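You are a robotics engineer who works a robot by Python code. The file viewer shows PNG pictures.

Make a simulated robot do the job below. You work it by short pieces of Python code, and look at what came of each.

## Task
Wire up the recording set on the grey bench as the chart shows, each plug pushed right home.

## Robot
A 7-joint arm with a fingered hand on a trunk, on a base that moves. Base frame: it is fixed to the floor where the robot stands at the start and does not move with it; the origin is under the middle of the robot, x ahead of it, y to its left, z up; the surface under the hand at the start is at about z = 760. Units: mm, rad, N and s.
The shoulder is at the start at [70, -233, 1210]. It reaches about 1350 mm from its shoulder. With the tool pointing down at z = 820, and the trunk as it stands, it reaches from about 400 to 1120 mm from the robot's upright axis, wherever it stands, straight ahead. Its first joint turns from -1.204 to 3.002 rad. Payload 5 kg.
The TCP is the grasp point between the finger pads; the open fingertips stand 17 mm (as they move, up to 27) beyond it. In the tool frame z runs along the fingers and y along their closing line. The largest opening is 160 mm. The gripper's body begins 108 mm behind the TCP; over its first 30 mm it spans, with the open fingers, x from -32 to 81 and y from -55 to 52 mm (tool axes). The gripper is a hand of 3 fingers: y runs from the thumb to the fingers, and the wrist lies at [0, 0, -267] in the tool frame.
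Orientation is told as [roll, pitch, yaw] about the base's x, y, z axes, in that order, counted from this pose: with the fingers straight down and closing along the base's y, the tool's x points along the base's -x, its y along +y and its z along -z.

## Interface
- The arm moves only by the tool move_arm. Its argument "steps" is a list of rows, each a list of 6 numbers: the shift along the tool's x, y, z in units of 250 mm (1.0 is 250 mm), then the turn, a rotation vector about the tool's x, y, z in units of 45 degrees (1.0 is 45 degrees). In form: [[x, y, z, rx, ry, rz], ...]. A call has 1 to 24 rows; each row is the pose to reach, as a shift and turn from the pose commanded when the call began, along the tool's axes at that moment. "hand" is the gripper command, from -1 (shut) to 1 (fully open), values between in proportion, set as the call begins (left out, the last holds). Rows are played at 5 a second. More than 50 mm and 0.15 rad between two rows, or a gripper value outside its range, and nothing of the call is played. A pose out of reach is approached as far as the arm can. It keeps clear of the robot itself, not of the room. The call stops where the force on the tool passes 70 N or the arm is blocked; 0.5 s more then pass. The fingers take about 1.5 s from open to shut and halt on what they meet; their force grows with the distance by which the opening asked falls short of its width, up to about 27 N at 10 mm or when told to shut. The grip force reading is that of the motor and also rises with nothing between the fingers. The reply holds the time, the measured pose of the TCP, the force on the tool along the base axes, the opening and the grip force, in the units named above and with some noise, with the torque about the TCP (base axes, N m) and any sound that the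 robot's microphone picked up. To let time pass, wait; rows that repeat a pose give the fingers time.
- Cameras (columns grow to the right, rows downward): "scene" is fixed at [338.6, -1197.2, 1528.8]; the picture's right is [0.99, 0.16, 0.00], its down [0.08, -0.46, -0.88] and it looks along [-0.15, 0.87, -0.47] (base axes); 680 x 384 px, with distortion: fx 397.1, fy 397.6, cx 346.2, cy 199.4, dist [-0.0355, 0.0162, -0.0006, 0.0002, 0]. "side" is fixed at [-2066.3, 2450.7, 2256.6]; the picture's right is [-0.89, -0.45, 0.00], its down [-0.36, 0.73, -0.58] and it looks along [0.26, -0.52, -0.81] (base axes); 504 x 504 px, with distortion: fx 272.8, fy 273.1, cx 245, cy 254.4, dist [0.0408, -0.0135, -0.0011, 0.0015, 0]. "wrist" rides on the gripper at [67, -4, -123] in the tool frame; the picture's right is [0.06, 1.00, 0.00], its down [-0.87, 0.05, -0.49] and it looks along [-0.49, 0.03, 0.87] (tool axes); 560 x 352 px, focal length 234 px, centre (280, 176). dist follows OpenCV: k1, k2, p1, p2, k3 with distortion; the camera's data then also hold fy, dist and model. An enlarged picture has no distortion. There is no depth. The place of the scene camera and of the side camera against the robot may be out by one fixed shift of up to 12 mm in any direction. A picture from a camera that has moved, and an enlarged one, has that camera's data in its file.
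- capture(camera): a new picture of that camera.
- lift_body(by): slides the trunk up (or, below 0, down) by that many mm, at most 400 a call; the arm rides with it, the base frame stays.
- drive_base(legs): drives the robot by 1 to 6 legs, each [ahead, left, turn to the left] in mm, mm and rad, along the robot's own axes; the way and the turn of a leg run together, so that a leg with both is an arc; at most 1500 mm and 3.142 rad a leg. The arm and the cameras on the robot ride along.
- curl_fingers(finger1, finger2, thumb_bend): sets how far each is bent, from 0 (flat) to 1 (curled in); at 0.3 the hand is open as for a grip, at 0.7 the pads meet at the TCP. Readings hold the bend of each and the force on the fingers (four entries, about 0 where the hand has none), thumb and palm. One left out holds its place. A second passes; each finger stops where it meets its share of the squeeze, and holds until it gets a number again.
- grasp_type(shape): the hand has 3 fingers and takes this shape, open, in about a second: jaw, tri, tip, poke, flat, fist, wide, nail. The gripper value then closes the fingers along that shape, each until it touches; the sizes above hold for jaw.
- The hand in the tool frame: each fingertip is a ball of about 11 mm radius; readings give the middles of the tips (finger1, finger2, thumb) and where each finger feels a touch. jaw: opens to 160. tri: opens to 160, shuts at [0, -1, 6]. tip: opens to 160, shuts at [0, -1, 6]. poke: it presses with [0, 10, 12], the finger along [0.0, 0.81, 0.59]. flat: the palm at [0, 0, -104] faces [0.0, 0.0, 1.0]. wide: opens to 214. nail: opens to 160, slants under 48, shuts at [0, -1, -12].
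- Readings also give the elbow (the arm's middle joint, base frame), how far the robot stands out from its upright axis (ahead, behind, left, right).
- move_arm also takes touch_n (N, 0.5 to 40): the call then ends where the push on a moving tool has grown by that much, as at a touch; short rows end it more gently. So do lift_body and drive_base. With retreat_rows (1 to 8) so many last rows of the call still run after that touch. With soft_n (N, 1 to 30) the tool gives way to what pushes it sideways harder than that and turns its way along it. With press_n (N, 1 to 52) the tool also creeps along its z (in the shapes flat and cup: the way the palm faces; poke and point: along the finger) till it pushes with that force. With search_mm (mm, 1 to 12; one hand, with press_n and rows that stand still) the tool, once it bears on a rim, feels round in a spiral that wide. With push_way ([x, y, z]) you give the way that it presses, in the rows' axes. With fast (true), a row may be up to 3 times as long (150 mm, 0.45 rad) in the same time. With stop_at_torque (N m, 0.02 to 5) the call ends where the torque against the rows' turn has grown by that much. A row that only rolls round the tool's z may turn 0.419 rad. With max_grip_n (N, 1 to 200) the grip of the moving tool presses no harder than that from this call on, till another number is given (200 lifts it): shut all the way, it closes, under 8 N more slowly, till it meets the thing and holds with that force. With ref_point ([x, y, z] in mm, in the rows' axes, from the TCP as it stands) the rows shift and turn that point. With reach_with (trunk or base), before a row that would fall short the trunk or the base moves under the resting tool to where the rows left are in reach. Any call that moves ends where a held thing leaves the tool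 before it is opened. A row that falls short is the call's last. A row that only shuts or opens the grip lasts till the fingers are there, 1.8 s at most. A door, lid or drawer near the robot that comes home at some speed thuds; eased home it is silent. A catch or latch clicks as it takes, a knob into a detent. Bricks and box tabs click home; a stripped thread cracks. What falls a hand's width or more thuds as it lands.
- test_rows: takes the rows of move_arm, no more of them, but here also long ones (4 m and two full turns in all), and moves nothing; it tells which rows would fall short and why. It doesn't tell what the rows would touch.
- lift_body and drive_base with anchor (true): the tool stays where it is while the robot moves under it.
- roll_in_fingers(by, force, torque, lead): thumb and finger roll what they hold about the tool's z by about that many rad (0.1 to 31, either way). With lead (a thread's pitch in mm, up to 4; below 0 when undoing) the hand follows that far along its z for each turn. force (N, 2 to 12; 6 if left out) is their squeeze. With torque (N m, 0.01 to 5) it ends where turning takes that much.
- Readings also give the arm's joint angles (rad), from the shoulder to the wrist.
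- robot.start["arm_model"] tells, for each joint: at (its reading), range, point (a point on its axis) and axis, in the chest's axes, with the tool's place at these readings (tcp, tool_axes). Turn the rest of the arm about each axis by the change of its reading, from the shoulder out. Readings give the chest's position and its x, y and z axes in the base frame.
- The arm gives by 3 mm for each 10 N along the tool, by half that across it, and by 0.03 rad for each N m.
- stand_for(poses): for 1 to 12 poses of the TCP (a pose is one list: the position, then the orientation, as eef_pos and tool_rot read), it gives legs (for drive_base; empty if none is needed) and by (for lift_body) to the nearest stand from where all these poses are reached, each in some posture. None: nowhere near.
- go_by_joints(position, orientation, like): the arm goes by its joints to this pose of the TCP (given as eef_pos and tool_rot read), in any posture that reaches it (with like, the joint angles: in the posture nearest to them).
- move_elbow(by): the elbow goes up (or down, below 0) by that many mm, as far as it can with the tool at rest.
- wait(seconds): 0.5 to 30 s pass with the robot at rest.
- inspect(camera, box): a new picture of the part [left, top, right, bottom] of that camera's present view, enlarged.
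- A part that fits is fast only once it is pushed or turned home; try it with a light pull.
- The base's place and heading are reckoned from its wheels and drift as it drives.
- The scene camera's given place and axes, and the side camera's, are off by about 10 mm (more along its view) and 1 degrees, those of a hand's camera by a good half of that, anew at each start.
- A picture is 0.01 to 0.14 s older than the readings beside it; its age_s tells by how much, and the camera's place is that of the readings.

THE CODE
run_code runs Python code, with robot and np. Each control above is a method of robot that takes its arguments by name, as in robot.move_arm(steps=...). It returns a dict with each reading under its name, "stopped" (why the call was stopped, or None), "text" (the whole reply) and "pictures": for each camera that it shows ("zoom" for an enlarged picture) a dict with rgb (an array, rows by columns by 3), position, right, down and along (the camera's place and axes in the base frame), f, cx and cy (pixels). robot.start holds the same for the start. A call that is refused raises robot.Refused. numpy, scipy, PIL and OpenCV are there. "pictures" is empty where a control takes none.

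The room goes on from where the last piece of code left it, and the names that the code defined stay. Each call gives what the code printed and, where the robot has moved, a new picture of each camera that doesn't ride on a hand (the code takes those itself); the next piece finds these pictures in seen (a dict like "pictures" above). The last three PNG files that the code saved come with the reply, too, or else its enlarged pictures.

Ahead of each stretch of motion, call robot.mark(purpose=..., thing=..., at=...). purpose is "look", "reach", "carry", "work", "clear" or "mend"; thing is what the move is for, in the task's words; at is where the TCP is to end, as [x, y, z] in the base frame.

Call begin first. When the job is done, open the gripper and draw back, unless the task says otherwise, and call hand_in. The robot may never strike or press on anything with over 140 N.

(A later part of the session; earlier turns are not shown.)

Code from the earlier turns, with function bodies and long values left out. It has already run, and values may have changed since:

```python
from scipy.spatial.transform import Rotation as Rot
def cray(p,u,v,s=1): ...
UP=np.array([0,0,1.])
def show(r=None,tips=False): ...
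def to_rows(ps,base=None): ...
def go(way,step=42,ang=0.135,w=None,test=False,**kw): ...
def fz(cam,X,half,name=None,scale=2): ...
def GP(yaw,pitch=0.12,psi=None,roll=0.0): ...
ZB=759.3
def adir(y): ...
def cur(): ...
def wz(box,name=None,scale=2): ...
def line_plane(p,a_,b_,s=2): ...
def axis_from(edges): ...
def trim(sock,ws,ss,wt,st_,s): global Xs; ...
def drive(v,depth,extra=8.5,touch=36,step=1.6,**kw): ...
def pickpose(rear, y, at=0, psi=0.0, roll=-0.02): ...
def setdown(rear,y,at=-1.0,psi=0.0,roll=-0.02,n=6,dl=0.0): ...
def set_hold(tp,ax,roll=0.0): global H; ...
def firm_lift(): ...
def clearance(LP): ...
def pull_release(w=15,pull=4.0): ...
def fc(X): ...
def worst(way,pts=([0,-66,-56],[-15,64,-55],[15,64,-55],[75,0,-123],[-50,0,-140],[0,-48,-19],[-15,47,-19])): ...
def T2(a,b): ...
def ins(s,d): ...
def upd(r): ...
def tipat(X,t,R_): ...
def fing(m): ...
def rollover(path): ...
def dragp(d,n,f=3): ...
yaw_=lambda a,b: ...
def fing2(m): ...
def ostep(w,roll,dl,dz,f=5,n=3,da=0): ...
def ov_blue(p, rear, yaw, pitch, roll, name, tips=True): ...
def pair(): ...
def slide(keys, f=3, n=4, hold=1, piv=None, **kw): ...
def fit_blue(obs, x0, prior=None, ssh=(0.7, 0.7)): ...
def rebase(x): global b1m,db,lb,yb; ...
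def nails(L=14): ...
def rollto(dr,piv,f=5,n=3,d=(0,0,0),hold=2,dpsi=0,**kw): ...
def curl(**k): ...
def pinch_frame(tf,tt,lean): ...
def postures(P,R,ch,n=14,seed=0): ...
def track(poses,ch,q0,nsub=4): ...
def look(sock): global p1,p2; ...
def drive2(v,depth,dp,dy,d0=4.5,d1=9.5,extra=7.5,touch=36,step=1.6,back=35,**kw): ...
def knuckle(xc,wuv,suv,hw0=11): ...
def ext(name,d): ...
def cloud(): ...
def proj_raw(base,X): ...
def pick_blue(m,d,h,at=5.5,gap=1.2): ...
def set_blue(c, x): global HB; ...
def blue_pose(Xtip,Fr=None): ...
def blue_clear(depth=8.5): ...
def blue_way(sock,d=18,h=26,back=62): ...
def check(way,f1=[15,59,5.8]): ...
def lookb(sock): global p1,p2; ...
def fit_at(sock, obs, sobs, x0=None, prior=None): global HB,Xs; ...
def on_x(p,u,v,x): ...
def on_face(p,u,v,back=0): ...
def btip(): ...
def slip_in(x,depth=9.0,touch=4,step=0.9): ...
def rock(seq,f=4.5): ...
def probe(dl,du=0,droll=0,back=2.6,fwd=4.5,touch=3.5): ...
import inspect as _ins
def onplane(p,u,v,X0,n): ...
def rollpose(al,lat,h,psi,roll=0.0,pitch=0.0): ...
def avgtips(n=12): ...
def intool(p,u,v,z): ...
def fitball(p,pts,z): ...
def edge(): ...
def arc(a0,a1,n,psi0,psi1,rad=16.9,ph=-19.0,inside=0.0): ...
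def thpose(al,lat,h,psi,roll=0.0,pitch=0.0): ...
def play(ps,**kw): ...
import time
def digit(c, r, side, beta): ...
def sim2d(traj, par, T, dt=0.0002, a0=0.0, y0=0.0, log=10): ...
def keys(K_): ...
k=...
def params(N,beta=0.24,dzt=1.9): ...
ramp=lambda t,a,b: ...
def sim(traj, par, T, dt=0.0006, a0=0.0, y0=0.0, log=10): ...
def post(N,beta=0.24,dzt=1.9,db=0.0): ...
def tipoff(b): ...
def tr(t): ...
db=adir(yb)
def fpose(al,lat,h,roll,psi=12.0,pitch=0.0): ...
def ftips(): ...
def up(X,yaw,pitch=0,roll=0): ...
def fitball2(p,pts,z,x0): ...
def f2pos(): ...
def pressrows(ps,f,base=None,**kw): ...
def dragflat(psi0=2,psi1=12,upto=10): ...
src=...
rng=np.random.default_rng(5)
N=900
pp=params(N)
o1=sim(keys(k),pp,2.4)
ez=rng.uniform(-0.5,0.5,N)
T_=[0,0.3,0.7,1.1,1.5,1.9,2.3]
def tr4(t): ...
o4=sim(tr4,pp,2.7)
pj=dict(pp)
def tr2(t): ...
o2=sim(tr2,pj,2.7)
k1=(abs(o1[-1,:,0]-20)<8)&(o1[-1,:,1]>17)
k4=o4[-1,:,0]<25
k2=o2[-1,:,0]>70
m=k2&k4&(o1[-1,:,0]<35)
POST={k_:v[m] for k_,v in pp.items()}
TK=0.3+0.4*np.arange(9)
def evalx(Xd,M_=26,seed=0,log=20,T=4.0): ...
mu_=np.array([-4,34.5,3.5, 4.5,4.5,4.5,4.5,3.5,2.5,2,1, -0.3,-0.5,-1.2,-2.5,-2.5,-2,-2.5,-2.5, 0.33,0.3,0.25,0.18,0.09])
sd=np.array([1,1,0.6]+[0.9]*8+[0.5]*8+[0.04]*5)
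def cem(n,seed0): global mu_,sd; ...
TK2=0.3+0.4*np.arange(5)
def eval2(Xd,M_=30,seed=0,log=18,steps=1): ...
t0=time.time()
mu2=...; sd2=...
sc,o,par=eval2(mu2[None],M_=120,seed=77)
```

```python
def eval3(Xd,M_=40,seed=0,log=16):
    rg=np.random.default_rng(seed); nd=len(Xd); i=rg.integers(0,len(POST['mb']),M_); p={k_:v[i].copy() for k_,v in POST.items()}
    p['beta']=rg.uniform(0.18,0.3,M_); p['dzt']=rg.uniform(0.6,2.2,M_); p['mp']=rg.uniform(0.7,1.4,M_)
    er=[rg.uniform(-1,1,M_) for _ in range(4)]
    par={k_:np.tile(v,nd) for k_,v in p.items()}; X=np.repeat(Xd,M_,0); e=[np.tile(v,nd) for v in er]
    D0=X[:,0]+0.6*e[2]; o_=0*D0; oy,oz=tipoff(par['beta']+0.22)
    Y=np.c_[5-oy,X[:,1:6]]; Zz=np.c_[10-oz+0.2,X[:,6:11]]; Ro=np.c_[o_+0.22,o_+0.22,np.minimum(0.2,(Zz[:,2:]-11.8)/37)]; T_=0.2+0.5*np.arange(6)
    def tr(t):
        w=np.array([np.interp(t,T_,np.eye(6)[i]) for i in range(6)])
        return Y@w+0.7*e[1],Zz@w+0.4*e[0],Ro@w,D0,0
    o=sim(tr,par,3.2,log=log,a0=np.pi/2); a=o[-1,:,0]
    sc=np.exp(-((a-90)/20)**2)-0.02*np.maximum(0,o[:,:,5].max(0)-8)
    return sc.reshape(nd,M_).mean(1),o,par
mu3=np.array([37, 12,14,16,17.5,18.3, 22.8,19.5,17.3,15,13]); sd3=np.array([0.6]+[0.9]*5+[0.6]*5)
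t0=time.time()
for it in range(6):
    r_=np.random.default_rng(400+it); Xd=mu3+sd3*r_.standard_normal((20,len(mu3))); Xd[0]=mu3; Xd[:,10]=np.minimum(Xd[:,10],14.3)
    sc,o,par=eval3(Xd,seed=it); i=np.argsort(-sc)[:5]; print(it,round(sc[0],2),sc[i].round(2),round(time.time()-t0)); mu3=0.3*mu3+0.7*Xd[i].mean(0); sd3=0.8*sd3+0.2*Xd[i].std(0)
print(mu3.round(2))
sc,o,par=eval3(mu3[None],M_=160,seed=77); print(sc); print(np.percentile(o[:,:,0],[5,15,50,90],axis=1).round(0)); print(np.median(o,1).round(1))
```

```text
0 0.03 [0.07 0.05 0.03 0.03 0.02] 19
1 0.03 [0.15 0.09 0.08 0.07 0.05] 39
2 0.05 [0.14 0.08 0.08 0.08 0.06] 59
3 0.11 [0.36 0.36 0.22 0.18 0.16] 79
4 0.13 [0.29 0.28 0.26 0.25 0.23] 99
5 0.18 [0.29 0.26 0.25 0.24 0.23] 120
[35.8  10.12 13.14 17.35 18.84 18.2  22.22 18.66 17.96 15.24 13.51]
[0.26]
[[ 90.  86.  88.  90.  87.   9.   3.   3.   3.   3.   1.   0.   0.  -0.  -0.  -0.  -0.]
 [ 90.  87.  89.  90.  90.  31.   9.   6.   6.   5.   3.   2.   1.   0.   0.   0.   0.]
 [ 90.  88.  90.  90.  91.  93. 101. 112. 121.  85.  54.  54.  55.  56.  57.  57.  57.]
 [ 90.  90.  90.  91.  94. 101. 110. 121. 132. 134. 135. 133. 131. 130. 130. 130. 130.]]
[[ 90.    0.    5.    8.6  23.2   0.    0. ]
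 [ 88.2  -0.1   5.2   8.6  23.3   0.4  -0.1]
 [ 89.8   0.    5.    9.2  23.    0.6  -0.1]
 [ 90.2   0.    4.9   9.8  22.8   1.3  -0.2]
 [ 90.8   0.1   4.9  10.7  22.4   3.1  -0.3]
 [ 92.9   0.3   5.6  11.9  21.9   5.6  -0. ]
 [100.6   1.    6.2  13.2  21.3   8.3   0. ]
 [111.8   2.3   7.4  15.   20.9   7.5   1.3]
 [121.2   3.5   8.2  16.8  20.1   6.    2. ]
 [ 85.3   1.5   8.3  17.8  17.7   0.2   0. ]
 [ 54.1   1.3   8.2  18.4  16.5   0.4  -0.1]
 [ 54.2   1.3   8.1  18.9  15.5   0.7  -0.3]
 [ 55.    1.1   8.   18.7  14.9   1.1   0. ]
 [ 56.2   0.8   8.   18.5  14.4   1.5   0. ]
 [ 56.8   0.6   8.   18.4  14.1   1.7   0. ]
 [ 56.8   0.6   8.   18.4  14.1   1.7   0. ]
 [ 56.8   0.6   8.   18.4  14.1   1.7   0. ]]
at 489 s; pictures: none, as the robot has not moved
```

```python
def onx(p,u,v,x):
    o,d=cray(p,u,v,2); o=p['Rt'].T@(o-p['Pt']); d=p['Rt'].T@d; return (o+d*(x-o[0])/d[0]).round(1)
q1=wz([220,110,370,225]); q2=wz([170,60,430,224]); q3=wz([330,130,450,300])
for xx in (24.,25.5):
    print('nail f1',onx(q1,1030,250,xx),'tip (15.5,-11.7) | f2',onx(q1,943,563,xx-30),'| thumb',onx(q1,5,355,xx-13))
    print('curl f1 .55',onx(q2,975,380,xx),'tip (39.2,7.7) | f1 .40',onx(q3,785,103,xx),'tip (70,7.4) | f2 .70',onx(q3,590,466,xx-30),'tip (11.9,5.7)')
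```

```text
nail f1 [ 24.   43.2 -14.4] tip (15.5,-11.7) | f2 [ -6.   42.2 -16.7] | thumb [ 11.  -40.5 -18.3]
curl f1 .55 [24.  58.4 -9.1] tip (39.2,7.7) | f1 .40 [ 24.   81.  -14.1] tip (70,7.4) | f2 .70 [ -6.   51.3 -46.8] tip (11.9,5.7)
nail f1 [ 25.5  41.5 -18.1] tip (15.5,-11.7) | f2 [ -4.5  41.2 -18.9] | thumb [ 12.5 -39.6 -21.1]
curl f1 .55 [ 25.5  56.2 -13. ] tip (39.2,7.7) | f1 .40 [ 25.5  78.  -17.8] tip (70,7.4) | f2 .70 [ -4.5  50.1 -48.4] tip (11.9,5.7)
at 489 s; pictures: 1068_zoom.png, 1069_zoom.png, 1070_zoom.png
```

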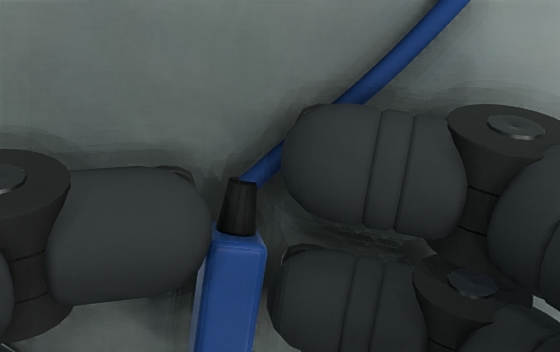

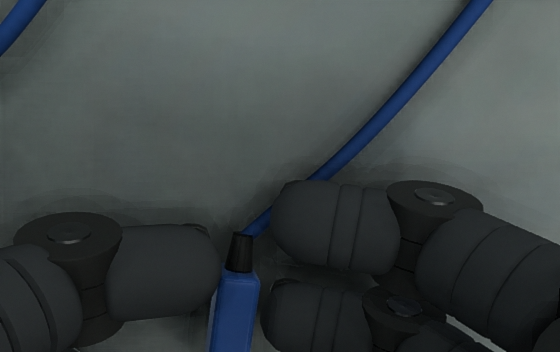

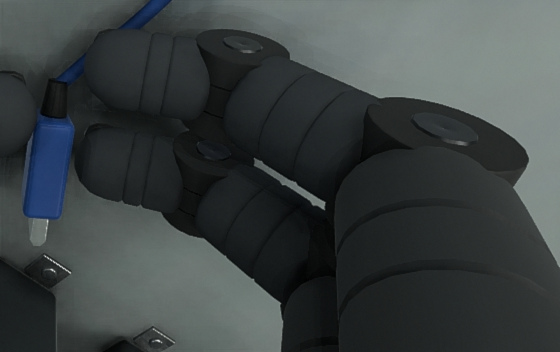

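```python
TK=np.array([0.3,0.7,1.1,1.5,1.9,2.3,2.7])
def evalj(Xd,M_=30,seed=0,log=16):
    rg=np.random.default_rng(seed); nd=len(Xd); i=rg.integers(0,len(POST['mb']),M_); p={k_:v[i].copy() for k_,v in POST.items()}
    p['g']=rg.uniform(0.3,2.2,M_); p['beta']=rg.uniform(0.54,0.68,M_); p['dzt']=rg.uniform(0.4,1.6,M_); p['mp']=rg.uniform(0.7,1.4,M_)
    er=[rg.uniform(-1,1,M_) for _ in range(4)]
    par={k_:np.tile(v,nd) for k_,v in p.items()}; X=np.repeat(Xd,M_,0); e=[np.tile(v,nd) for v in er]
    c0,D0,pr=X[:,0],X[:,1]+0.7*e[2],X[:,2]+e[0]; Y=np.c_[0*c0,np.cumsum(X[:,3:9],1)]; Zz=np.c_[0*c0,np.cumsum(X[:,9:15],1)]; Ro=np.c_[X[:,15],X[:,15],X[:,15],X[:,16],X[:,17],X[:,18],0*c0]
    oy,oz=tipoff(par['beta']+Ro[:,0])
    def tr(t):
        w=np.array([np.interp(t,TK,np.eye(7)[i]) for i in range(7)])
        return c0+0.8*e[1]-oy+Y@w,16-oz-pr/3*min(1,t/0.1)+Zz@w,Ro@w,D0,pr*(t>0.15)
    o=sim(tr,par,3.2,log=log); a=o[-1,:,0]
    sc=np.exp(-((a-90)/14)**2)-0.02*np.maximum(0,o[:,:,5].max(0)-11)
    return sc.reshape(nd,M_).mean(1),o,par
muj=np.array([2.3,35.5,5.5, 4.5,4.8,4.5,3.5,2.5,1.5, -0.3,-1.5,-2.8,-3.2,-2.8,-2, 0.33,0.3,0.22,0.12]); sdj=np.array([0.6,0.7,1]+[0.8]*6+[0.3,0.5,0.7,0.7,0.7,0.7]+[0.04]*4)
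def cemj(n,s0):
    global muj,sdj
    t0=time.time()
    for it in range(n):
        r_=np.random.default_rng(s0+it); Xd=muj+sdj*r_.standard_normal((26,len(muj))); Xd[0]=muj; Xd[:,15:]=np.minimum(Xd[:,15:],[0.4,0.33,0.25,0.15]); Xd[:,1]=np.maximum(Xd[:,1],35)
        sc,o,par=evalj(Xd,seed=s0+it); i=np.argsort(-sc)[:6]; print(it,round(sc[0],2),sc[i].round(2),round(time.time()-t0)); muj=0.3*muj+0.7*Xd[i].mean(0); sdj=0.8*sdj+0.2*Xd[i].std(0)
    print(muj.round(2))
    sc,o,par=evalj(muj[None],M_=160,seed=77); print(sc); print(np.percentile(o[:,:,0],[5,15,30,50,90],axis=1).round(0)); print(np.median(o,1).round(1))
    bad=abs(o[-1,:,0]-90)>20; print({k_:(par[k_][bad].mean().round(2),par[k_][~bad].mean().round(2)) for k_ in ['mb','mn','mp','k','rho','g']})
cemj(6,500)
```

```text
0 0.54 [0.68 0.63 0.62 0.58 0.55 0.54] 13
1 0.65 [0.7  0.69 0.67 0.66 0.66 0.65] 27
2 0.71 [0.73 0.72 0.71 0.71 0.69 0.67] 40
3 0.59 [0.73 0.72 0.67 0.63 0.63 0.63] 53
4 0.75 [0.79 0.75 0.75 0.72 0.71 0.7 ] 67
5 0.8 [0.91 0.85 0.8  0.76 0.76 0.75] 81
[ 2.21 35.32  4.5   4.89  4.71  5.15  4.63  2.71  1.17 -0.61 -1.21 -2.7  -2.1  -3.14 -2.06  0.31  0.3   0.21  0.1 ]
[0.73]
[[-0.  0.  2.  8. 17. 25. 32. 38. 44. 49. 51. 51. 54. 27.  4.  2.  2.]
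 [-0.  0.  2. 10. 18. 27. 33. 41. 47. 54. 55. 59. 61. 62. 63. 63. 63.]
 [-0.  0.  3. 12. 21. 29. 36. 45. 53. 60. 64. 68. 86. 90. 91. 91. 91.]
 [ 0.  0.  4. 13. 22. 30. 38. 47. 55. 63. 76. 87. 90. 91. 91. 91. 91.]
 [ 0.  1.  5. 14. 23. 33. 40. 50. 58. 75. 85. 91. 94. 96. 97. 97. 97.]]
[[ 0.   0.   8.   0.  29.3  0.   0. ]
 [ 0.4  0.   7.9  0.1 28.9  3.5  0.3]
 [ 4.   0.6  7.9  1.2 28.7  4.1 -0.3]
 [13.2  1.9  8.3  3.7 28.6  4.6  0.3]
 [22.2  3.3  8.6  6.2 28.1  4.5  1. ]
 [30.2  4.6  8.6  8.6 27.3  4.3  1.2]
 [37.7  5.8  8.5 11.  26.6  5.2  0.6]
 [46.7  7.1  8.1 13.6 25.9  5.8  1.5]
 [54.9  8.3  7.7 16.2 24.9  5.6  2.1]
 [62.8  8.8  7.3 18.5 23.7  4.6  1.9]
 [75.6  8.5  6.4 20.3 21.2  2.3  1.1]
 [86.8  8.5  5.3 21.7 18.6  2.6  0.6]
 [90.4  8.5  5.  22.6 17.4  3.7  0.4]
 [91.   8.5  4.9 23.2 16.8  4.8  0.4]
 [91.1  8.5  5.  23.5 16.5  4.9  0.5]
 [91.1  8.5  5.  23.4 16.4  4.7  0.4]
 [91.1  8.5  4.9 23.4 16.4  4.5  0.4]]
{'mb': (np.float64(0.64), np.float64(0.57)), 'mn': (np.float64(0.18), np.float64(0.21)), 'mp': (np.float64(0.98), np.float64(1.06)), 'k': (np.float64(3.19), np.float64(4.34)), 'rho': (np.float64(0.0), np.float64(1.08)), 'g': (np.float64(1.24), np.float64(1.33))}
at 489 s; pictures: none, as the robot has not moved
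```

```python
POSTALL=dict(POST); MUJ=muj.copy()
POST={k_:v[POSTALL['rho']==0] for k_,v in POSTALL.items()}; print(len(POST['mb']))
sc,o,par=evalj(muj[None],M_=60,seed=3); print(np.median(o,1).round(1))
sdj=np.array([0.5,1.2,1]+[0.5,0.6,0.9,1.2,1.2,1.2]+[0.3,0.5,0.7,0.9,0.9,0.9]+[0.04]*4)
cemj(6,600)
```

```text
23
[[ 0.   0.   8.  -0.1 29.3  0.   0. ]
 [ 0.3  0.   7.9 -0.1 28.9  3.5  0.3]
 [ 2.1  0.3  7.9  1.1 28.7  4.2 -0.4]
 [10.1  1.5  8.4  3.6 28.6  4.8  0.1]
 [18.9  2.8  8.8  6.1 28.3  4.8  0.9]
 [27.4  4.1  9.   8.5 27.6  4.6  1.2]
 [33.6  5.3  8.9 10.9 27.   5.7  0.3]
 [41.3  6.5  8.8 13.5 26.4  6.4  0.9]
 [49.1  7.6  8.5 16.1 25.6  6.2  1.7]
 [56.   8.3  8.1 18.4 24.5  5.3  1.9]
 [61.3  8.5  7.7 20.3 23.   5.1  2.2]
 [65.3  8.7  7.4 21.6 21.2  4.9  2.2]
 [71.3  8.3  7.  22.6 18.8  4.5  0.8]
 [82.9  8.   5.9 23.2 17.5  4.6  0.7]
 [88.1  7.9  5.5 23.5 16.9  4.7  0.8]
 [89.7  7.8  5.2 23.4 16.7  4.5  0.9]
 [90.2  7.7  5.2 23.4 16.7  4.4  0.9]]
0 0.62 [0.7  0.67 0.63 0.62 0.61 0.61] 12
1 0.7 [0.76 0.75 0.74 0.7  0.7  0.66] 25
2 0.75 [0.79 0.75 0.74 0.71 0.7  0.7 ] 43
3 0.76 [0.79 0.76 0.73 0.72 0.71 0.7 ] 62
4 0.61 [0.77 0.71 0.7  0.68 0.65 0.65] 81
5 0.6 [0.71 0.69 0.65 0.64 0.6  0.6 ] 100
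[ 2.67 35.25  4.52  4.7   5.5   6.27  4.83  3.23  1.19 -0.36 -1.77 -1.65 -1.7  -3.8  -2.65  0.34  0.29  0.17  0.11]
[0.72]
[[-0.  0.  2.  8. 17. 27. 33. 40. 47. 52. 30. 11.  6.  3.  2.  2.  2.]
 [-0.  0.  2.  9. 18. 27. 35. 42. 48. 54. 58. 63. 66. 69. 70. 69. 69.]
 [ 0.  0.  2. 10. 19. 28. 36. 43. 50. 56. 60. 66. 72. 78. 81. 81. 81.]
 [ 0.  0.  3. 12. 21. 30. 37. 47. 56. 62. 69. 83. 88. 90. 91. 91. 91.]
 [ 0.  1.  4. 13. 23. 32. 41. 51. 60. 75. 86. 90. 91. 92. 93. 92. 92.]]
[[ 0.   0.   8.   0.1 29.3  0.   0. ]
 [ 0.4  0.   7.9  0.2 28.8  3.5  0.3]
 [ 3.   0.5  7.9  1.2 28.7  4.  -0.3]
 [11.6  1.7  8.5  3.7 28.6  4.4  0.2]
 [21.   3.1  8.9  6.3 28.1  4.6  1. ]
 [29.7  4.6  9.   9.1 27.4  5.2  0.5]
 [37.3  5.8  8.9 11.9 26.9  5.5  0.4]
 [47.2  7.4  8.7 15.2 26.   5.   1.2]
 [55.6  8.6  8.3 18.1 24.9  4.2  1.6]
 [62.3  8.6  7.8 20.4 23.3  2.8  1. ]
 [68.9  9.2  7.2 22.5 21.3  2.2  1.2]
 [83.3  9.5  5.8 24.  18.7  2.6  0.4]
 [88.2  9.4  5.2 25.1 17.   3.5  0.3]
 [90.4  9.5  4.9 25.8 15.8  4.3  0.5]
 [90.7  9.4  4.9 26.  15.   4.4  0.5]
 [90.8  9.4  4.9 26.  14.9  4.4  0.5]
 [90.8  9.4  4.9 26.  14.9  4.3  0.5]]
{'mb': (np.float64(0.6), np.float64(0.62)), 'mn': (np.float64(0.22), np.float64(0.18)), 'mp': (np.float64(0.92), np.float64(1.06)), 'k': (np.float64(2.24), np.float64(3.19)), 'rho': (np.float64(0.0), np.float64(0.0)), 'g': (np.float64(0.89), np.float64(1.39))}
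at 489 s; pictures: none, as the robot has not moved
```

```python
POST=POSTALL
P,R=cur(); robot.mark(purpose='mend',thing='blue plug: set it back from the boxes, in line with its lead',at=list(P+[-33,8,0]))
upd(robot.move_arm(steps=to_rows([(P+[0,0,3]+1.5*db,R)]*3),hand=-1,max_grip_n=9)); show(); ftips()
P,R=cur(); piv=np.array([-7,0,-12.]); X=P+R@piv
R2=Rot.from_euler('z',-0.33).as_matrix()@R
go([tipat(X+[-14,3,4],piv,Rot.from_euler('z',-0.15).as_matrix()@R),tipat(X+[-34,7,0.5],piv,R2)],step=9,ang=0.09)
p1=wz([200,60,390,230],'w1.png')
p2=fz('scene',np.array([735,300,770.]),26,'s1.png')
```

```text
t 489.7 pos [761.5, 289.7, 762.4] rot [-0.001, 0.005, 0.568] F [-0.8, 0.7, -0.4] T [0.0, 0.01, 0.03] w 6.3 grip 9.0 stop None
   q [1.758, 0.836, -2.126, 1.309, -1.201, 0.22, -0.091] tips [[14.3, 14.7, -12.4], [-14.9, 10.5, -11.4], [-0.4, -16.5, -12.5]] ff [0.0, 4.1, 0.0, 0.0, 5.7, 0.1]
tips (along,left,h) [array([-20.85,  13.35,  14.44]), array([ 8.58, 15.28, 13.31]), array([ -0.01, -14.13,  14.52])] touch [None, array([ 7.91,  8.29, 14.03]), array([ 1.48, -3.91, 10.29])]
t 491.0 pos [725.6, 298.5, 762.8] rot [0.001, 0.0, 0.237] F [-0.1, 0.6, 0.3] T [-0.03, 0.01, 0.0] w 3.8 grip 9.3 stop None
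   q [1.742, 0.906, -2.056, 1.424, -1.239, 0.147, 0.279] tips [[14.9, 9.8, -14.1], [-15.4, 10.2, -10.3], [0.4, -15.7, -12.8]] ff [0.0, 6.6, 0.0, 0.1, 6.6, 0.0]
at 491 s; pictures: scene, side, w1.png, s1.png
```

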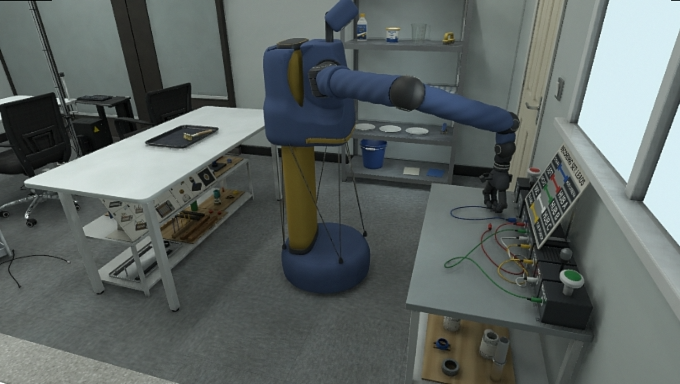

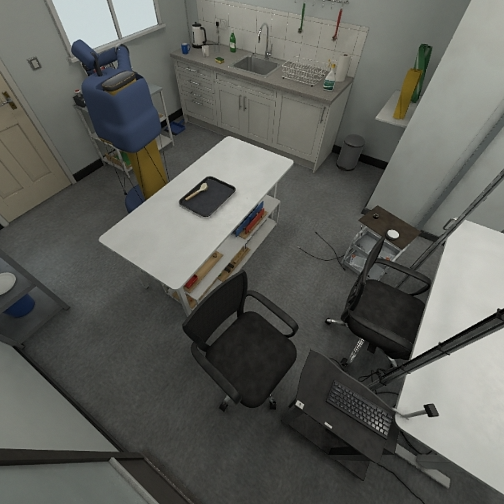

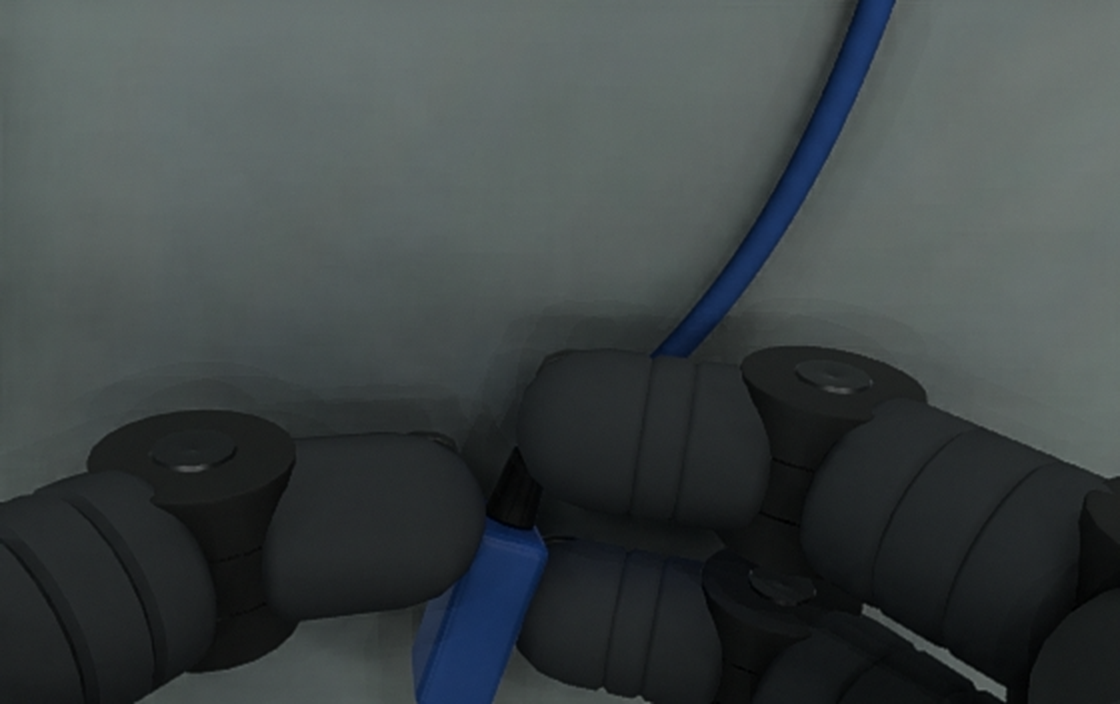

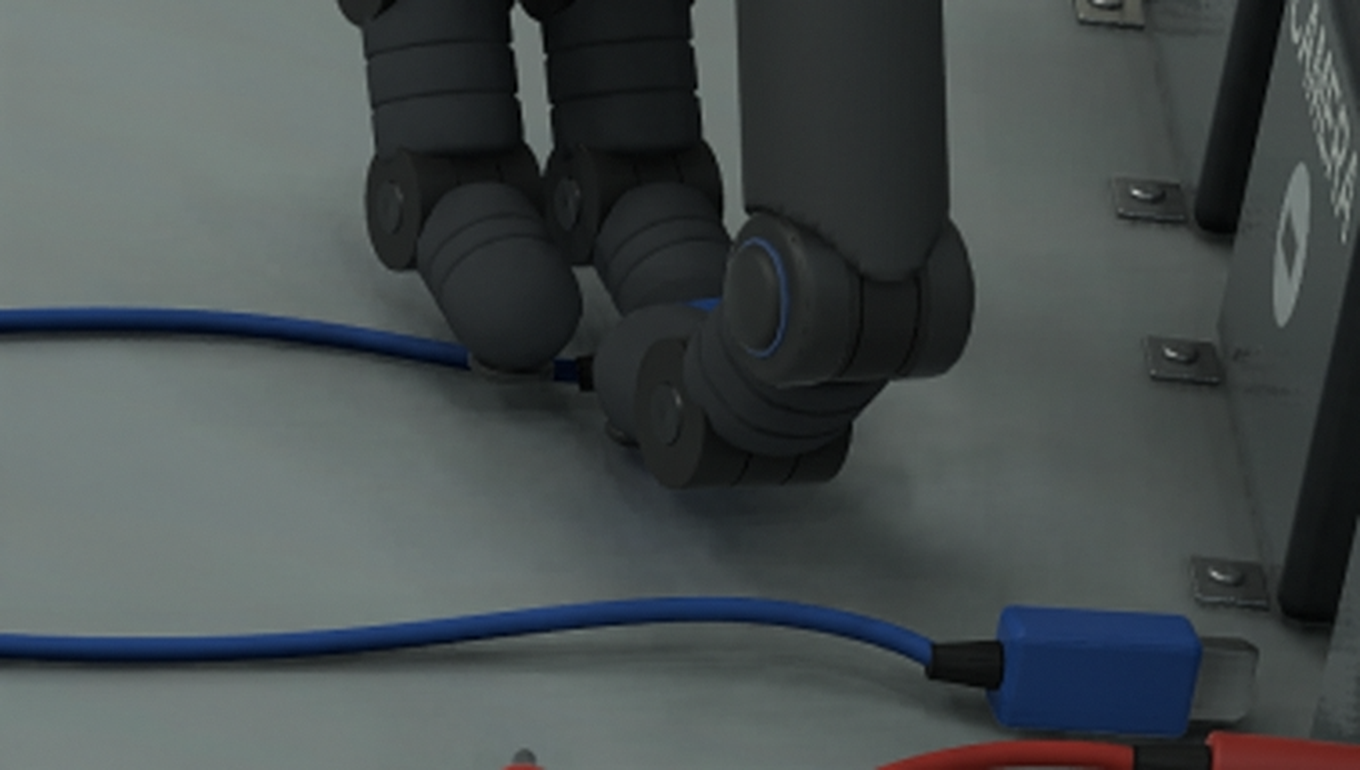

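```python
P,R=cur()
go([(P+[3,14,1],R),(P+[5,25,-1.0],R)],step=9)
P,R=cur(); robot.mark(purpose='clear',thing='blue plug',at=list(P+[-4,0,45]))
upd(robot.move_arm(steps=to_rows([(P,R),(P+[0,0,2],R),(P+[0,0,20],R),(P+[-4,-4,45],R)]),hand=24/80-1,max_grip_n=200)); show()
upd(robot.grasp_type(shape='jaw')); show()
p1=wz([200,60,390,230],'w1.png')
p2=fz('scene',np.array([740,325,770.]),20,'s1.png')
```

```text
t 492.2 pos [730.9, 324.1, 760.5] rot [0.001, 0.001, 0.239] F [-0.5, -0.6, 0.5] T [0.01, 0.02, -0.03] w 3.0 grip 9.1 stop None
   q [1.747, 0.876, -2.068, 1.438, -1.229, 0.154, 0.321] tips [[14.9, 9.8, -14.1], [-15.4, 10.2, -10.3], [0.4, -15.7, -12.8]] ff [0.0, 7.5, 0.0, 0.1, 8.3, 0.0]
t 494.2 pos [728.7, 320.1, 805.5] rot [0.001, 0.001, 0.239] F [-1.2, -0.3, -0.3] T [0.01, 0.02, -0.01] w 24.8 grip 0.1 stop None
   q [1.799, 0.895, -2.047, 1.461, -1.292, 0.168, 0.316] tips [[14.9, 22.5, -10.5], [-15.1, 23.7, -12.1], [0.1, -23.8, -12.9]] ff [0.1, 0.0, 0.0, 0.0, 0.0, 0.0]
t 495.1 pos [728.3, 319.9, 805.7] rot [0.001, 0.001, 0.239] F [0.3, 0.6, -0.3] T [0.0, -0.04, 0.0] w 152.5 grip 0.0 stop None
   q [1.799, 0.895, -2.047, 1.461, -1.292, 0.168, 0.316] tips [[15.2, 89.0, 7.3], [-15.0, 89.7, 7.2], [0.1, -88.0, 5.5]] ff [0.1, 0.1, 0.0, 0.0, 0.0, 0.0]
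at 495 s; pictures: scene, side, w1.png, s1.png
```

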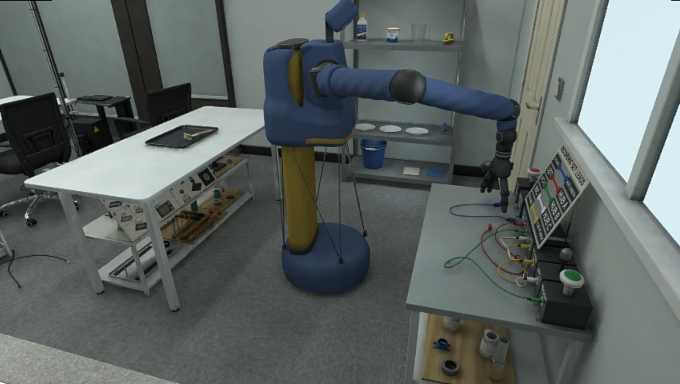

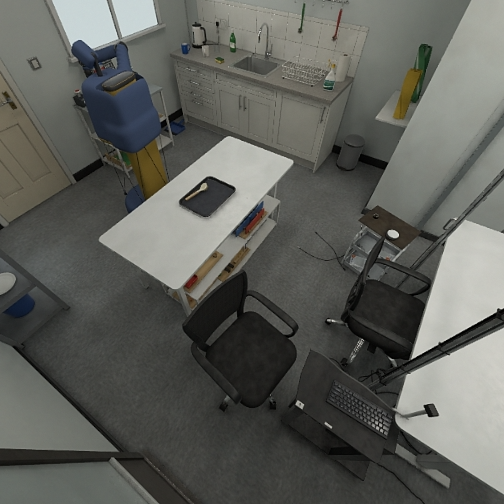

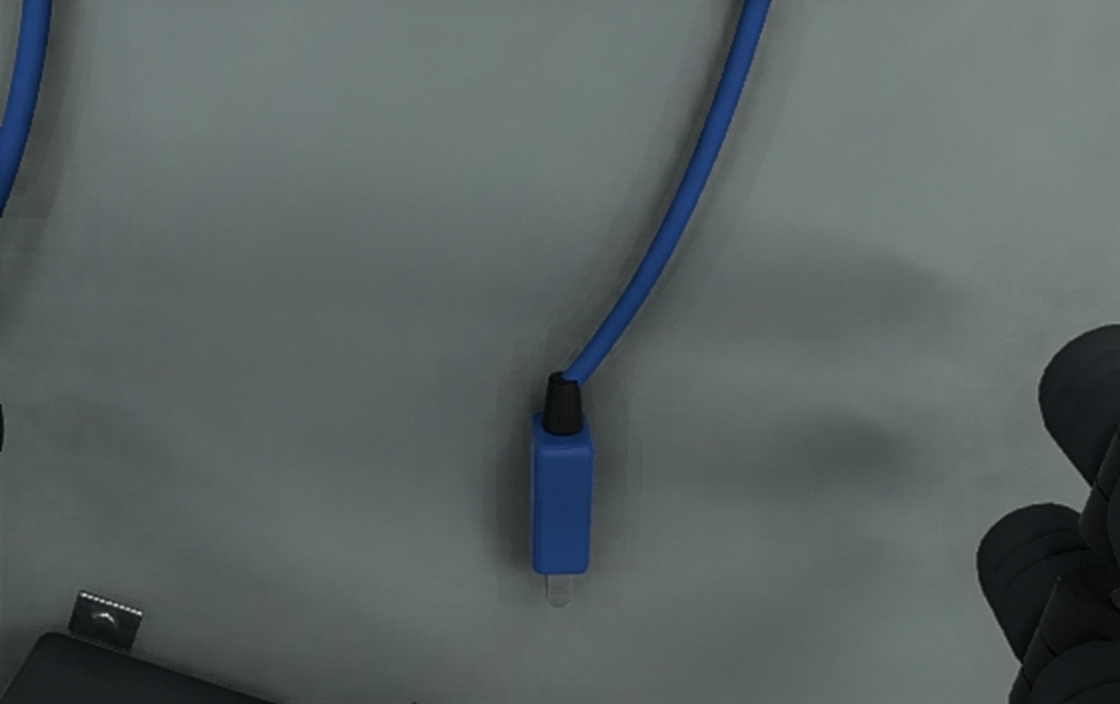

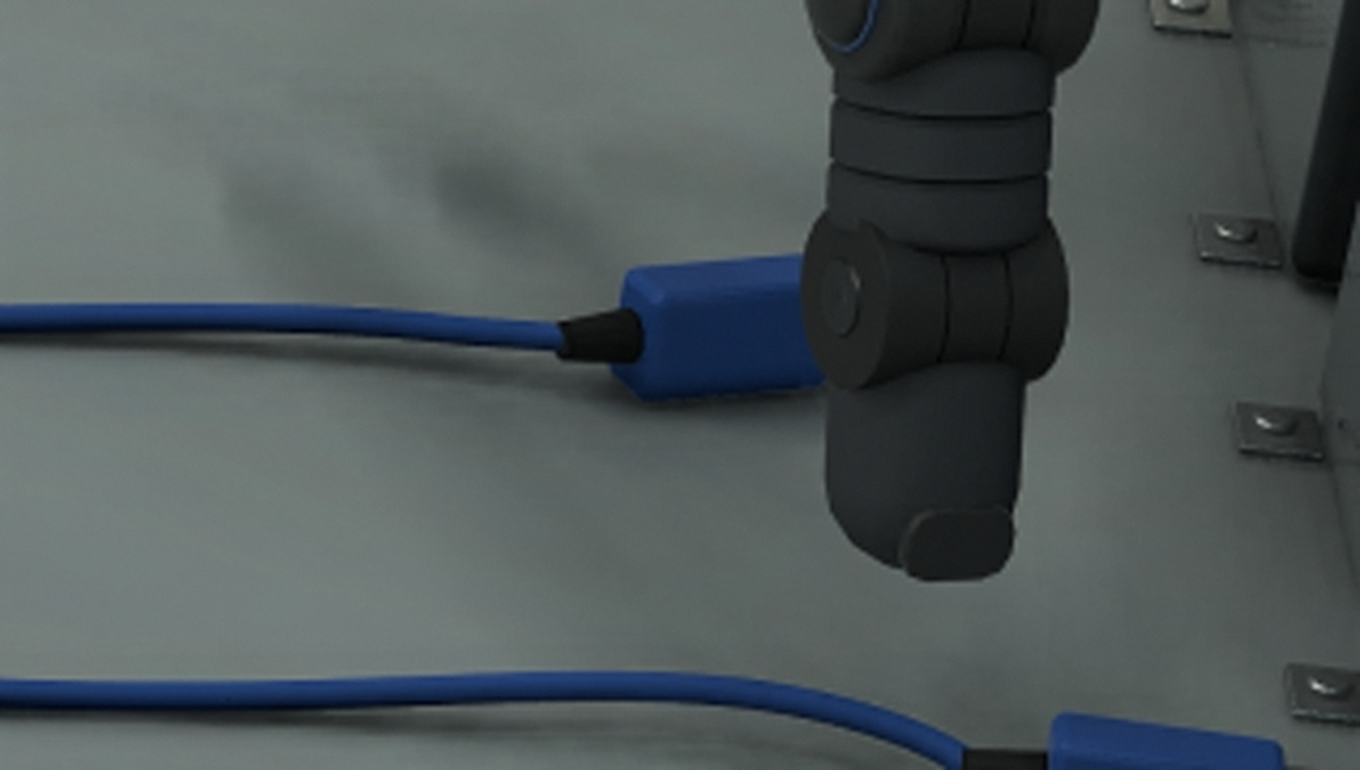

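```python
b1m=np.array([735.,335,ZB+9]); yb=0.26; db=adir(yb); lb=np.cross(UP,db)
obs=[(p1,564,451,(0.4,7.6,0)),(p1,536,571,(27.1,7.6,4.6)),(p1,586,571,(27.1,7.6,-4.6)),(p1,558,604,(36,5.5,0)),(p1,564,379,(-9.7,0,0)),(p1,563,422,(0,0,0)),
     (p2,560,341,(-9.7,0,0)),(p2,632,335,(0,0,0)),(p2,645,399,(0.4,-7.6,4.6)),(p2,630,270,(0.4,7.6,-4.6))]
c,x=fit_blue(obs,[0,0,0,yb,0,np.pi/2],prior={2:(0.3,0.5),4:(0,0.01),5:(np.pi/2,0.01)},ssh=(2,1.5)); rebase(x); print(b1m)
F2=np.array([-16.3,16.5,6.3])
robot.mark(purpose='reach',thing='blue plug for the CAMERA socket',at=list(fpose(9,0.3,29.5,0.33,15)[0]))
P,R=cur()
go([(P+[2,0,0],GP(yb,0,psi=0.08,roll=0.05)),fpose(9,0.3,48,0.2,10),fpose(9,0.3,34,0.33,15)],step=6,ang=0.05,w=10.5)
f2pos(); ftips()
p1=wz([220,100,370,215],'w1.png')
p2=fz('scene',b1m+10*db+[0,0,10],15,'s1.png')
```

```text
rear [5.19 8.56 0.36] yaw,pitch,roll [17.37 -0.1  90.  ] shift [-1.61  0.59] res [ 0.39 -1.27  0.18  0.1  -0.62  0.05  0.16 -0.67  0.09 -0.26 -0.18  1.74  1.72 -0.21  0.03 -0.03 -0.9   0.03 -0.66  0.09 -0.8   0.4   0.11 -0.17 -0.  ]
[737.82 344.61 768.3 ]
t 497.8 pos [738.6, 314.4, 794.3] rot [0.321, -0.083, 0.548] F [0.1, 0.7, -0.8] T [-0.04, 0.0, -0.04] w 15.2 grip 0.1 stop None
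   q [1.735, 0.88, -2.056, 1.216, -1.25, 0.545, -0.213] tips [[14.8, 13.6, 5.4], [-15.0, 14.1, 5.3], [0.0, -19.9, 4.2]] ff [0.1, 0.1, 0.0, 0.0, 0.0, 0.1]
f2 ball [ 9.2  1.1 34.6]
tips (along,left,h) [array([-20.15,  -9.36,  31.94]), array([ 8.53, -1.72, 34.66]), array([  2.73, -36.8 ,  23.79])] touch []
at 498 s; pictures: scene, side, w1.png, s1.png
```

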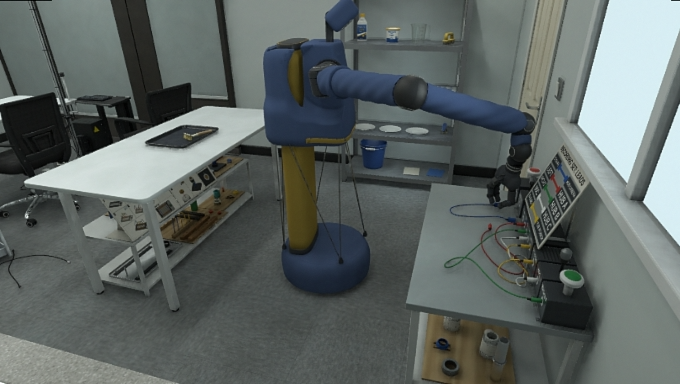

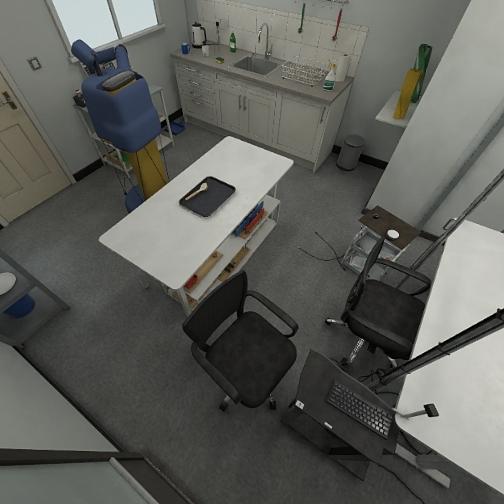

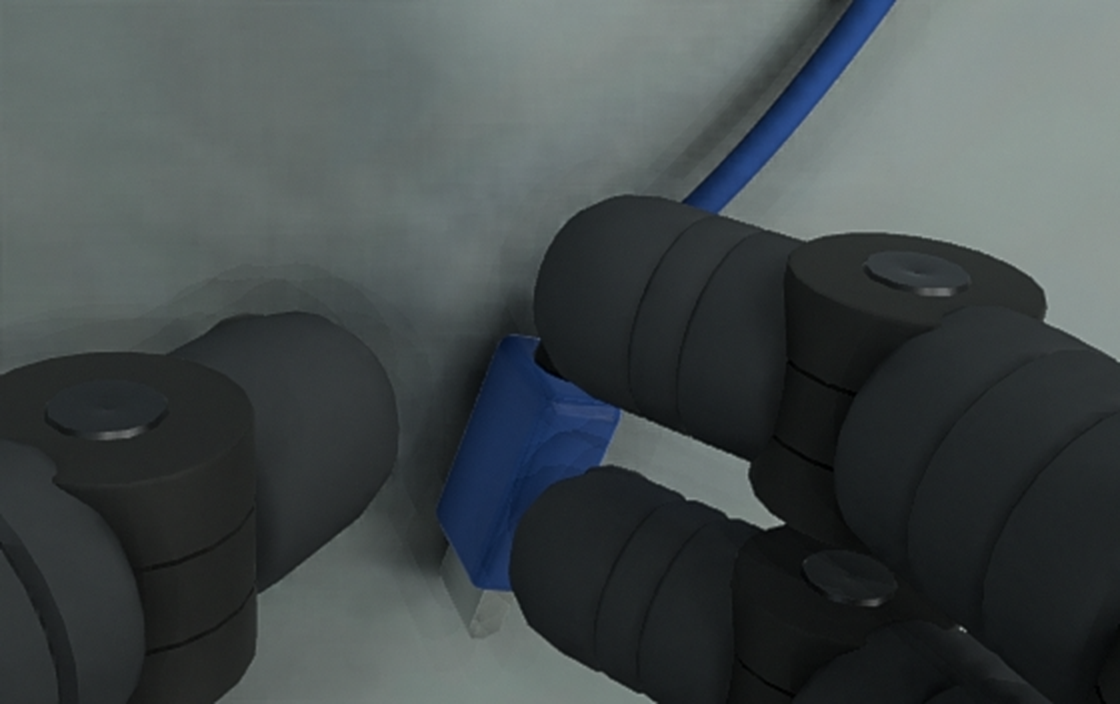

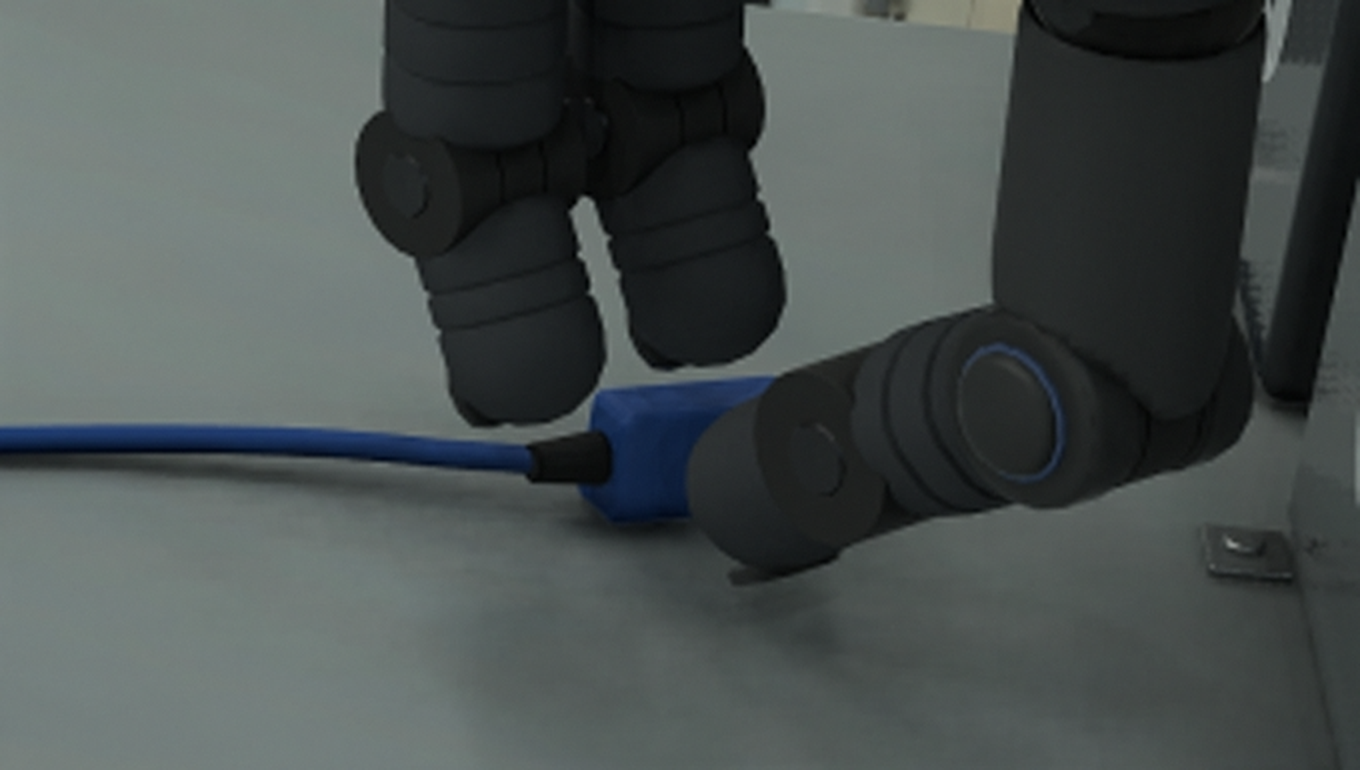

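```python
obs=[(p1,585,414,(0.4,7.6,0)),(p1,553,408,(0.4,7.6,4.6)),(p1,617,414,(0.4,7.6,-4.6)),(p1,477,586,(27.1,7.6,4.6)),(p1,507,339,(0.4,-7.6,4.6)),(p1,440,515,(27.1,-7.6,4.6)),(p1,484,636,(36,5.5,0)),
     (p2,530,463,(-9.7,0,0)),(p2,603,457,(0,0,0)),(p2,617,519,(0.4,-7.6,4.6)),(p2,599,393,(0.4,7.6,-4.6))]
c,x=fit_blue(obs,[0,0,0,yb,0,np.pi/2],prior={2:(0,0.5),4:(0,0.01),5:(np.pi/2,0.01),3:(yb,0.01)},ssh=(2,1.5))
ov_blue(p1,c,x[3],x[4],x[5],'a.png')
fitball2(p1,[(511,555),(513,585),(527,620),(560,648),(522,512),(552,484),(590,470)],6,[-15,14,10])
fitball2(p1,[(535,290),(537,325),(555,368),(548,250),(575,213),(620,196)],6,[15,14,10])
fitball2(p1,[(398,420),(394,462),(362,516),(390,378),(368,343),(330,318),(290,312)],5,[0,-20,11])
print('caps',onx(p1,917,270,25.5),onx(p1,850,574,-4.5),onx(p1,107,405,12.5))
```

```text
rear [ 0.84  1.31 -0.12] yaw,pitch,roll [17.47  0.05 89.92] shift [-1.51  0.83] res [ 0.24 -0.95 -0.35 -0.63  0.66  0.1  -0.01  0.67  0.06  0.38  0.08  0.49 -0.61 -0.19  1.9  -0.32 -0.13 -0.11 -1.36  0.52 -0.22 -0.26 -0.75  0.55 -0.25  0.08
 -0.15  0.17]
[-16.1  14.2  10.2] [-0.14 -0.12  0.09  0.02  0.21  0.   -0.06]
[14.4 14.5 10.5] [-0.05 -0.08  0.08 -0.08  0.26 -0.14]
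[ -1.1 -20.2  11.8] [-0.23 -0.12  0.16  0.04  0.23  0.15 -0.23]
caps [ 25.5  34.6 -10.4] [ -4.5  34.6 -11.4] [ 12.5 -32.1 -18.1]
at 498 s; pictures: a.png
```

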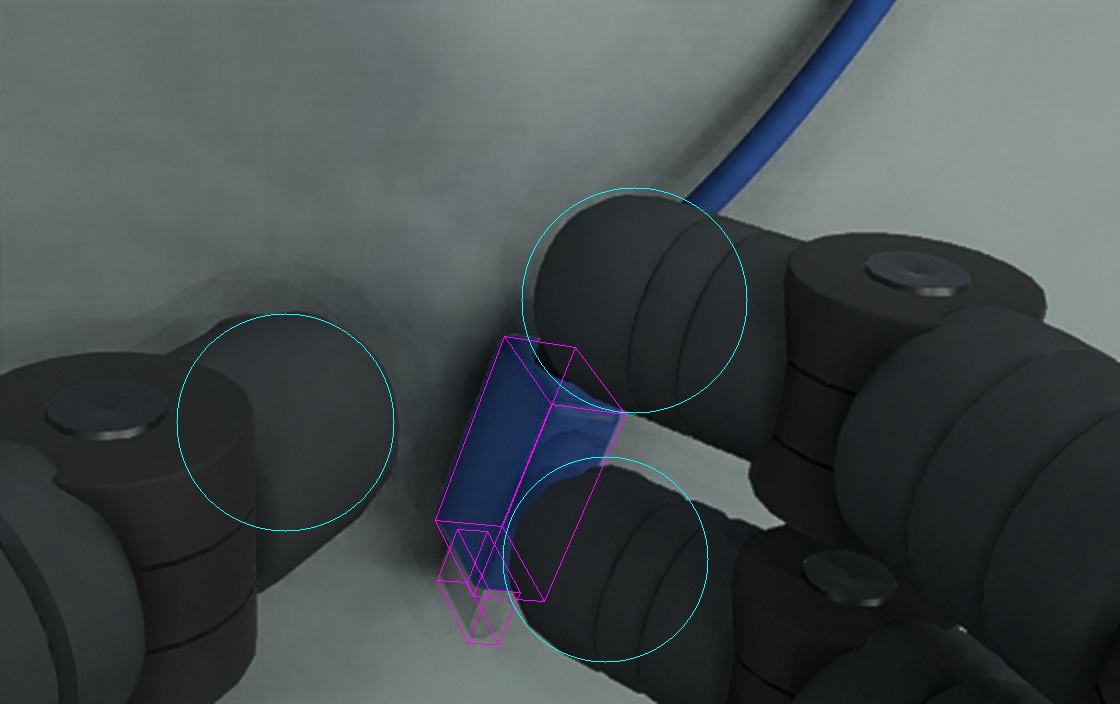

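```python
rebase(x); F2=np.array([-16.1,14.2,6.0])
src=src.replace("ut=np.conj(eb)*er; nt=-1j*np.conj(eb)*er","et=np.exp(-1j*par.get('bt',par['beta'])); ut=et*er; nt=-1j*et*er"); exec(src)
def evalj(Xd,M_=30,seed=0,log=16):
    rg=np.random.default_rng(seed); nd=len(Xd); i=rg.integers(0,len(POST['mb']),M_); p={k_:v[i].copy() for k_,v in POST.items()}
    p['g']=rg.uniform(0.3,2.2,M_); p['beta']=rg.uniform(0.63,0.76,M_); p['bt']=rg.uniform(1.0,1.15,M_); p['dzt']=rg.uniform(0.4,1.6,M_); p['mp']=rg.uniform(0.7,1.4,M_)
    er=[rg.uniform(-1,1,M_) for _ in range(4)]
    par={k_:np.tile(v,nd) for k_,v in p.items()}; X=np.repeat(Xd,M_,0); e=[np.tile(v,nd) for v in er]
    c0,D0,pr=X[:,0],X[:,1]+0.5*e[2],X[:,2]+e[0]; Y=np.c_[0*c0,np.cumsum(X[:,3:9],1)]; Zz=np.c_[0*c0,np.cumsum(X[:,9:15],1)]; Ro=np.c_[X[:,15],X[:,15],X[:,15],X[:,16],X[:,17],X[:,18],0*c0]
    oy,oz=tipoff(par['beta']+Ro[:,0])
    def tr(t):
        w=np.array([np.interp(t,TK,np.eye(7)[i]) for i in range(7)])
        return c0+0.8*e[1]-oy+Y@w,16-oz-pr/3*min(1,t/0.1)+Zz@w,Ro@w,D0,pr*(t>0.15)
    o=sim(tr,par,3.2,log=log); a=o[-1,:,0]
    sc=np.exp(-((a-90)/14)**2)-0.02*np.maximum(0,o[:,:,5].max(0)-11)
    return sc.reshape(nd,M_).mean(1),o,par
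def cemj(n,s0):
    global muj,sdj
    t0=time.time()
    for it in range(n):
        r_=np.random.default_rng(s0+it); Xd=muj+sdj*r_.standard_normal((26,len(muj))); Xd[0]=muj; Xd[:,15:]=np.minimum(Xd[:,15:],[0.36,0.3,0.24,0.14]); Xd[:,1]=np.clip(Xd[:,1],34,37)
        sc,o,par=evalj(Xd,seed=s0+it); i=np.argsort(-sc)[:6]; print(it,round(sc[0],2),sc[i].round(2),round(time.time()-t0)); muj=0.3*muj+0.7*Xd[i].mean(0); sdj=0.8*sdj+0.2*Xd[i].std(0)
    print(muj.round(2))
    sc,o,par=evalj(muj[None],M_=160,seed=77); print(sc); print(np.percentile(o[:,:,0],[5,15,30,50,90],axis=1).round(0)); print(np.median(o,1).round(1))
    bad=abs(o[-1,:,0]-90)>20; print({k_:(float(par[k_][bad].mean().round(2)),float(par[k_][~bad].mean().round(2))) for k_ in ['mb','mn','mp','k','rho','g']})
muj=np.array([2.4,35.5,5, 4.9,5.2,5.8,5,3.4,1.8, -0.4,-1.3,-2,-2.2,-3.5,-2.5, 0.3,0.28,0.19,0.1]); sdj=np.array([0.5,0.9,1]+[0.5,0.6,0.9,1.2,1.2,1.2]+[0.3,0.5,0.7,0.9,0.9,0.9]+[0.05]*4)
cemj(7,700)
```

```text
0 0.64 [0.85 0.79 0.73 0.7  0.66 0.66] 17
1 0.69 [0.82 0.81 0.8  0.76 0.72 0.72] 36
2 0.92 [0.92 0.91 0.9  0.9  0.88 0.87] 55
3 0.89 [0.89 0.87 0.87 0.84 0.83 0.83] 71
4 0.82 [0.9  0.83 0.83 0.82 0.82 0.8 ] 90
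5 0.79 [0.86 0.81 0.8  0.79 0.78 0.77] 107
6 0.93 [0.97 0.97 0.93 0.93 0.93 0.93] 126
[ 2.29 35.39  3.91  5.24  4.82  5.44  4.55  3.17 -0.64 -0.38 -1.72 -1.75 -1.24 -5.07 -2.02  0.31  0.25  0.18  0.09]
[0.85]
[[-0.  0.  1.  8. 18. 25. 31. 37. 43. 48. 53. 57. 59. 57. 56. 56. 55.]
 [-0.  0.  2. 10. 19. 27. 33. 40. 48. 54. 61. 67. 78. 83. 85. 85. 85.]
 [ 0.  0.  4. 13. 22. 29. 36. 45. 53. 59. 67. 85. 90. 90. 90. 90. 90.]
 [ 0.  0.  4. 14. 23. 31. 39. 47. 55. 62. 74. 89. 91. 90. 90. 90. 90.]
 [ 0.  1.  5. 15. 25. 33. 41. 50. 58. 67. 81. 92. 94. 92. 91. 91. 91.]]
[[ 0.   0.   8.  -0.9 29.1  0.   0. ]
 [ 0.3  0.   7.9 -0.9 28.7  3.   0.3]
 [ 4.3  0.6  7.9  0.3 28.6  3.5 -0.2]
 [14.2  2.1  8.4  3.  28.4  3.7  0.3]
 [23.5  3.5  8.6  5.6 27.9  3.9  0.8]
 [30.6  4.7  8.6  8.  27.3  4.6  0.1]
 [38.6  5.9  8.5 10.6 26.9  5.1  0.5]
 [47.2  7.2  8.2 13.4 26.2  4.9  1.2]
 [54.8  8.3  7.9 15.9 25.3  4.2  1.5]
 [61.9  9.1  7.5 18.2 24.3  3.   1.3]
 [74.1  9.   6.6 20.1 22.1  2.5  1.4]
 [88.5  8.8  5.1 21.6 18.8  2.3  0.4]
 [90.7  8.9  4.9 22.3 17.7  4.5  0.8]
 [90.3  8.6  4.8 22.2 17.4  5.5  2.4]
 [90.2  8.4  4.8 22.1 17.3  5.2  2.6]
 [90.1  8.4  4.8 22.1 17.3  4.8  2.4]
 [90.1  8.3  4.8 22.  17.4  4.5  2.3]]
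{'mb': (0.68, 0.57), 'mn': (0.12, 0.22), 'mp': (0.9, 1.09), 'k': (3.06, 4.27), 'rho': (0.0, 0.99), 'g': (1.33, 1.31)}
at 498 s; pictures: none, as the robot has not moved
```

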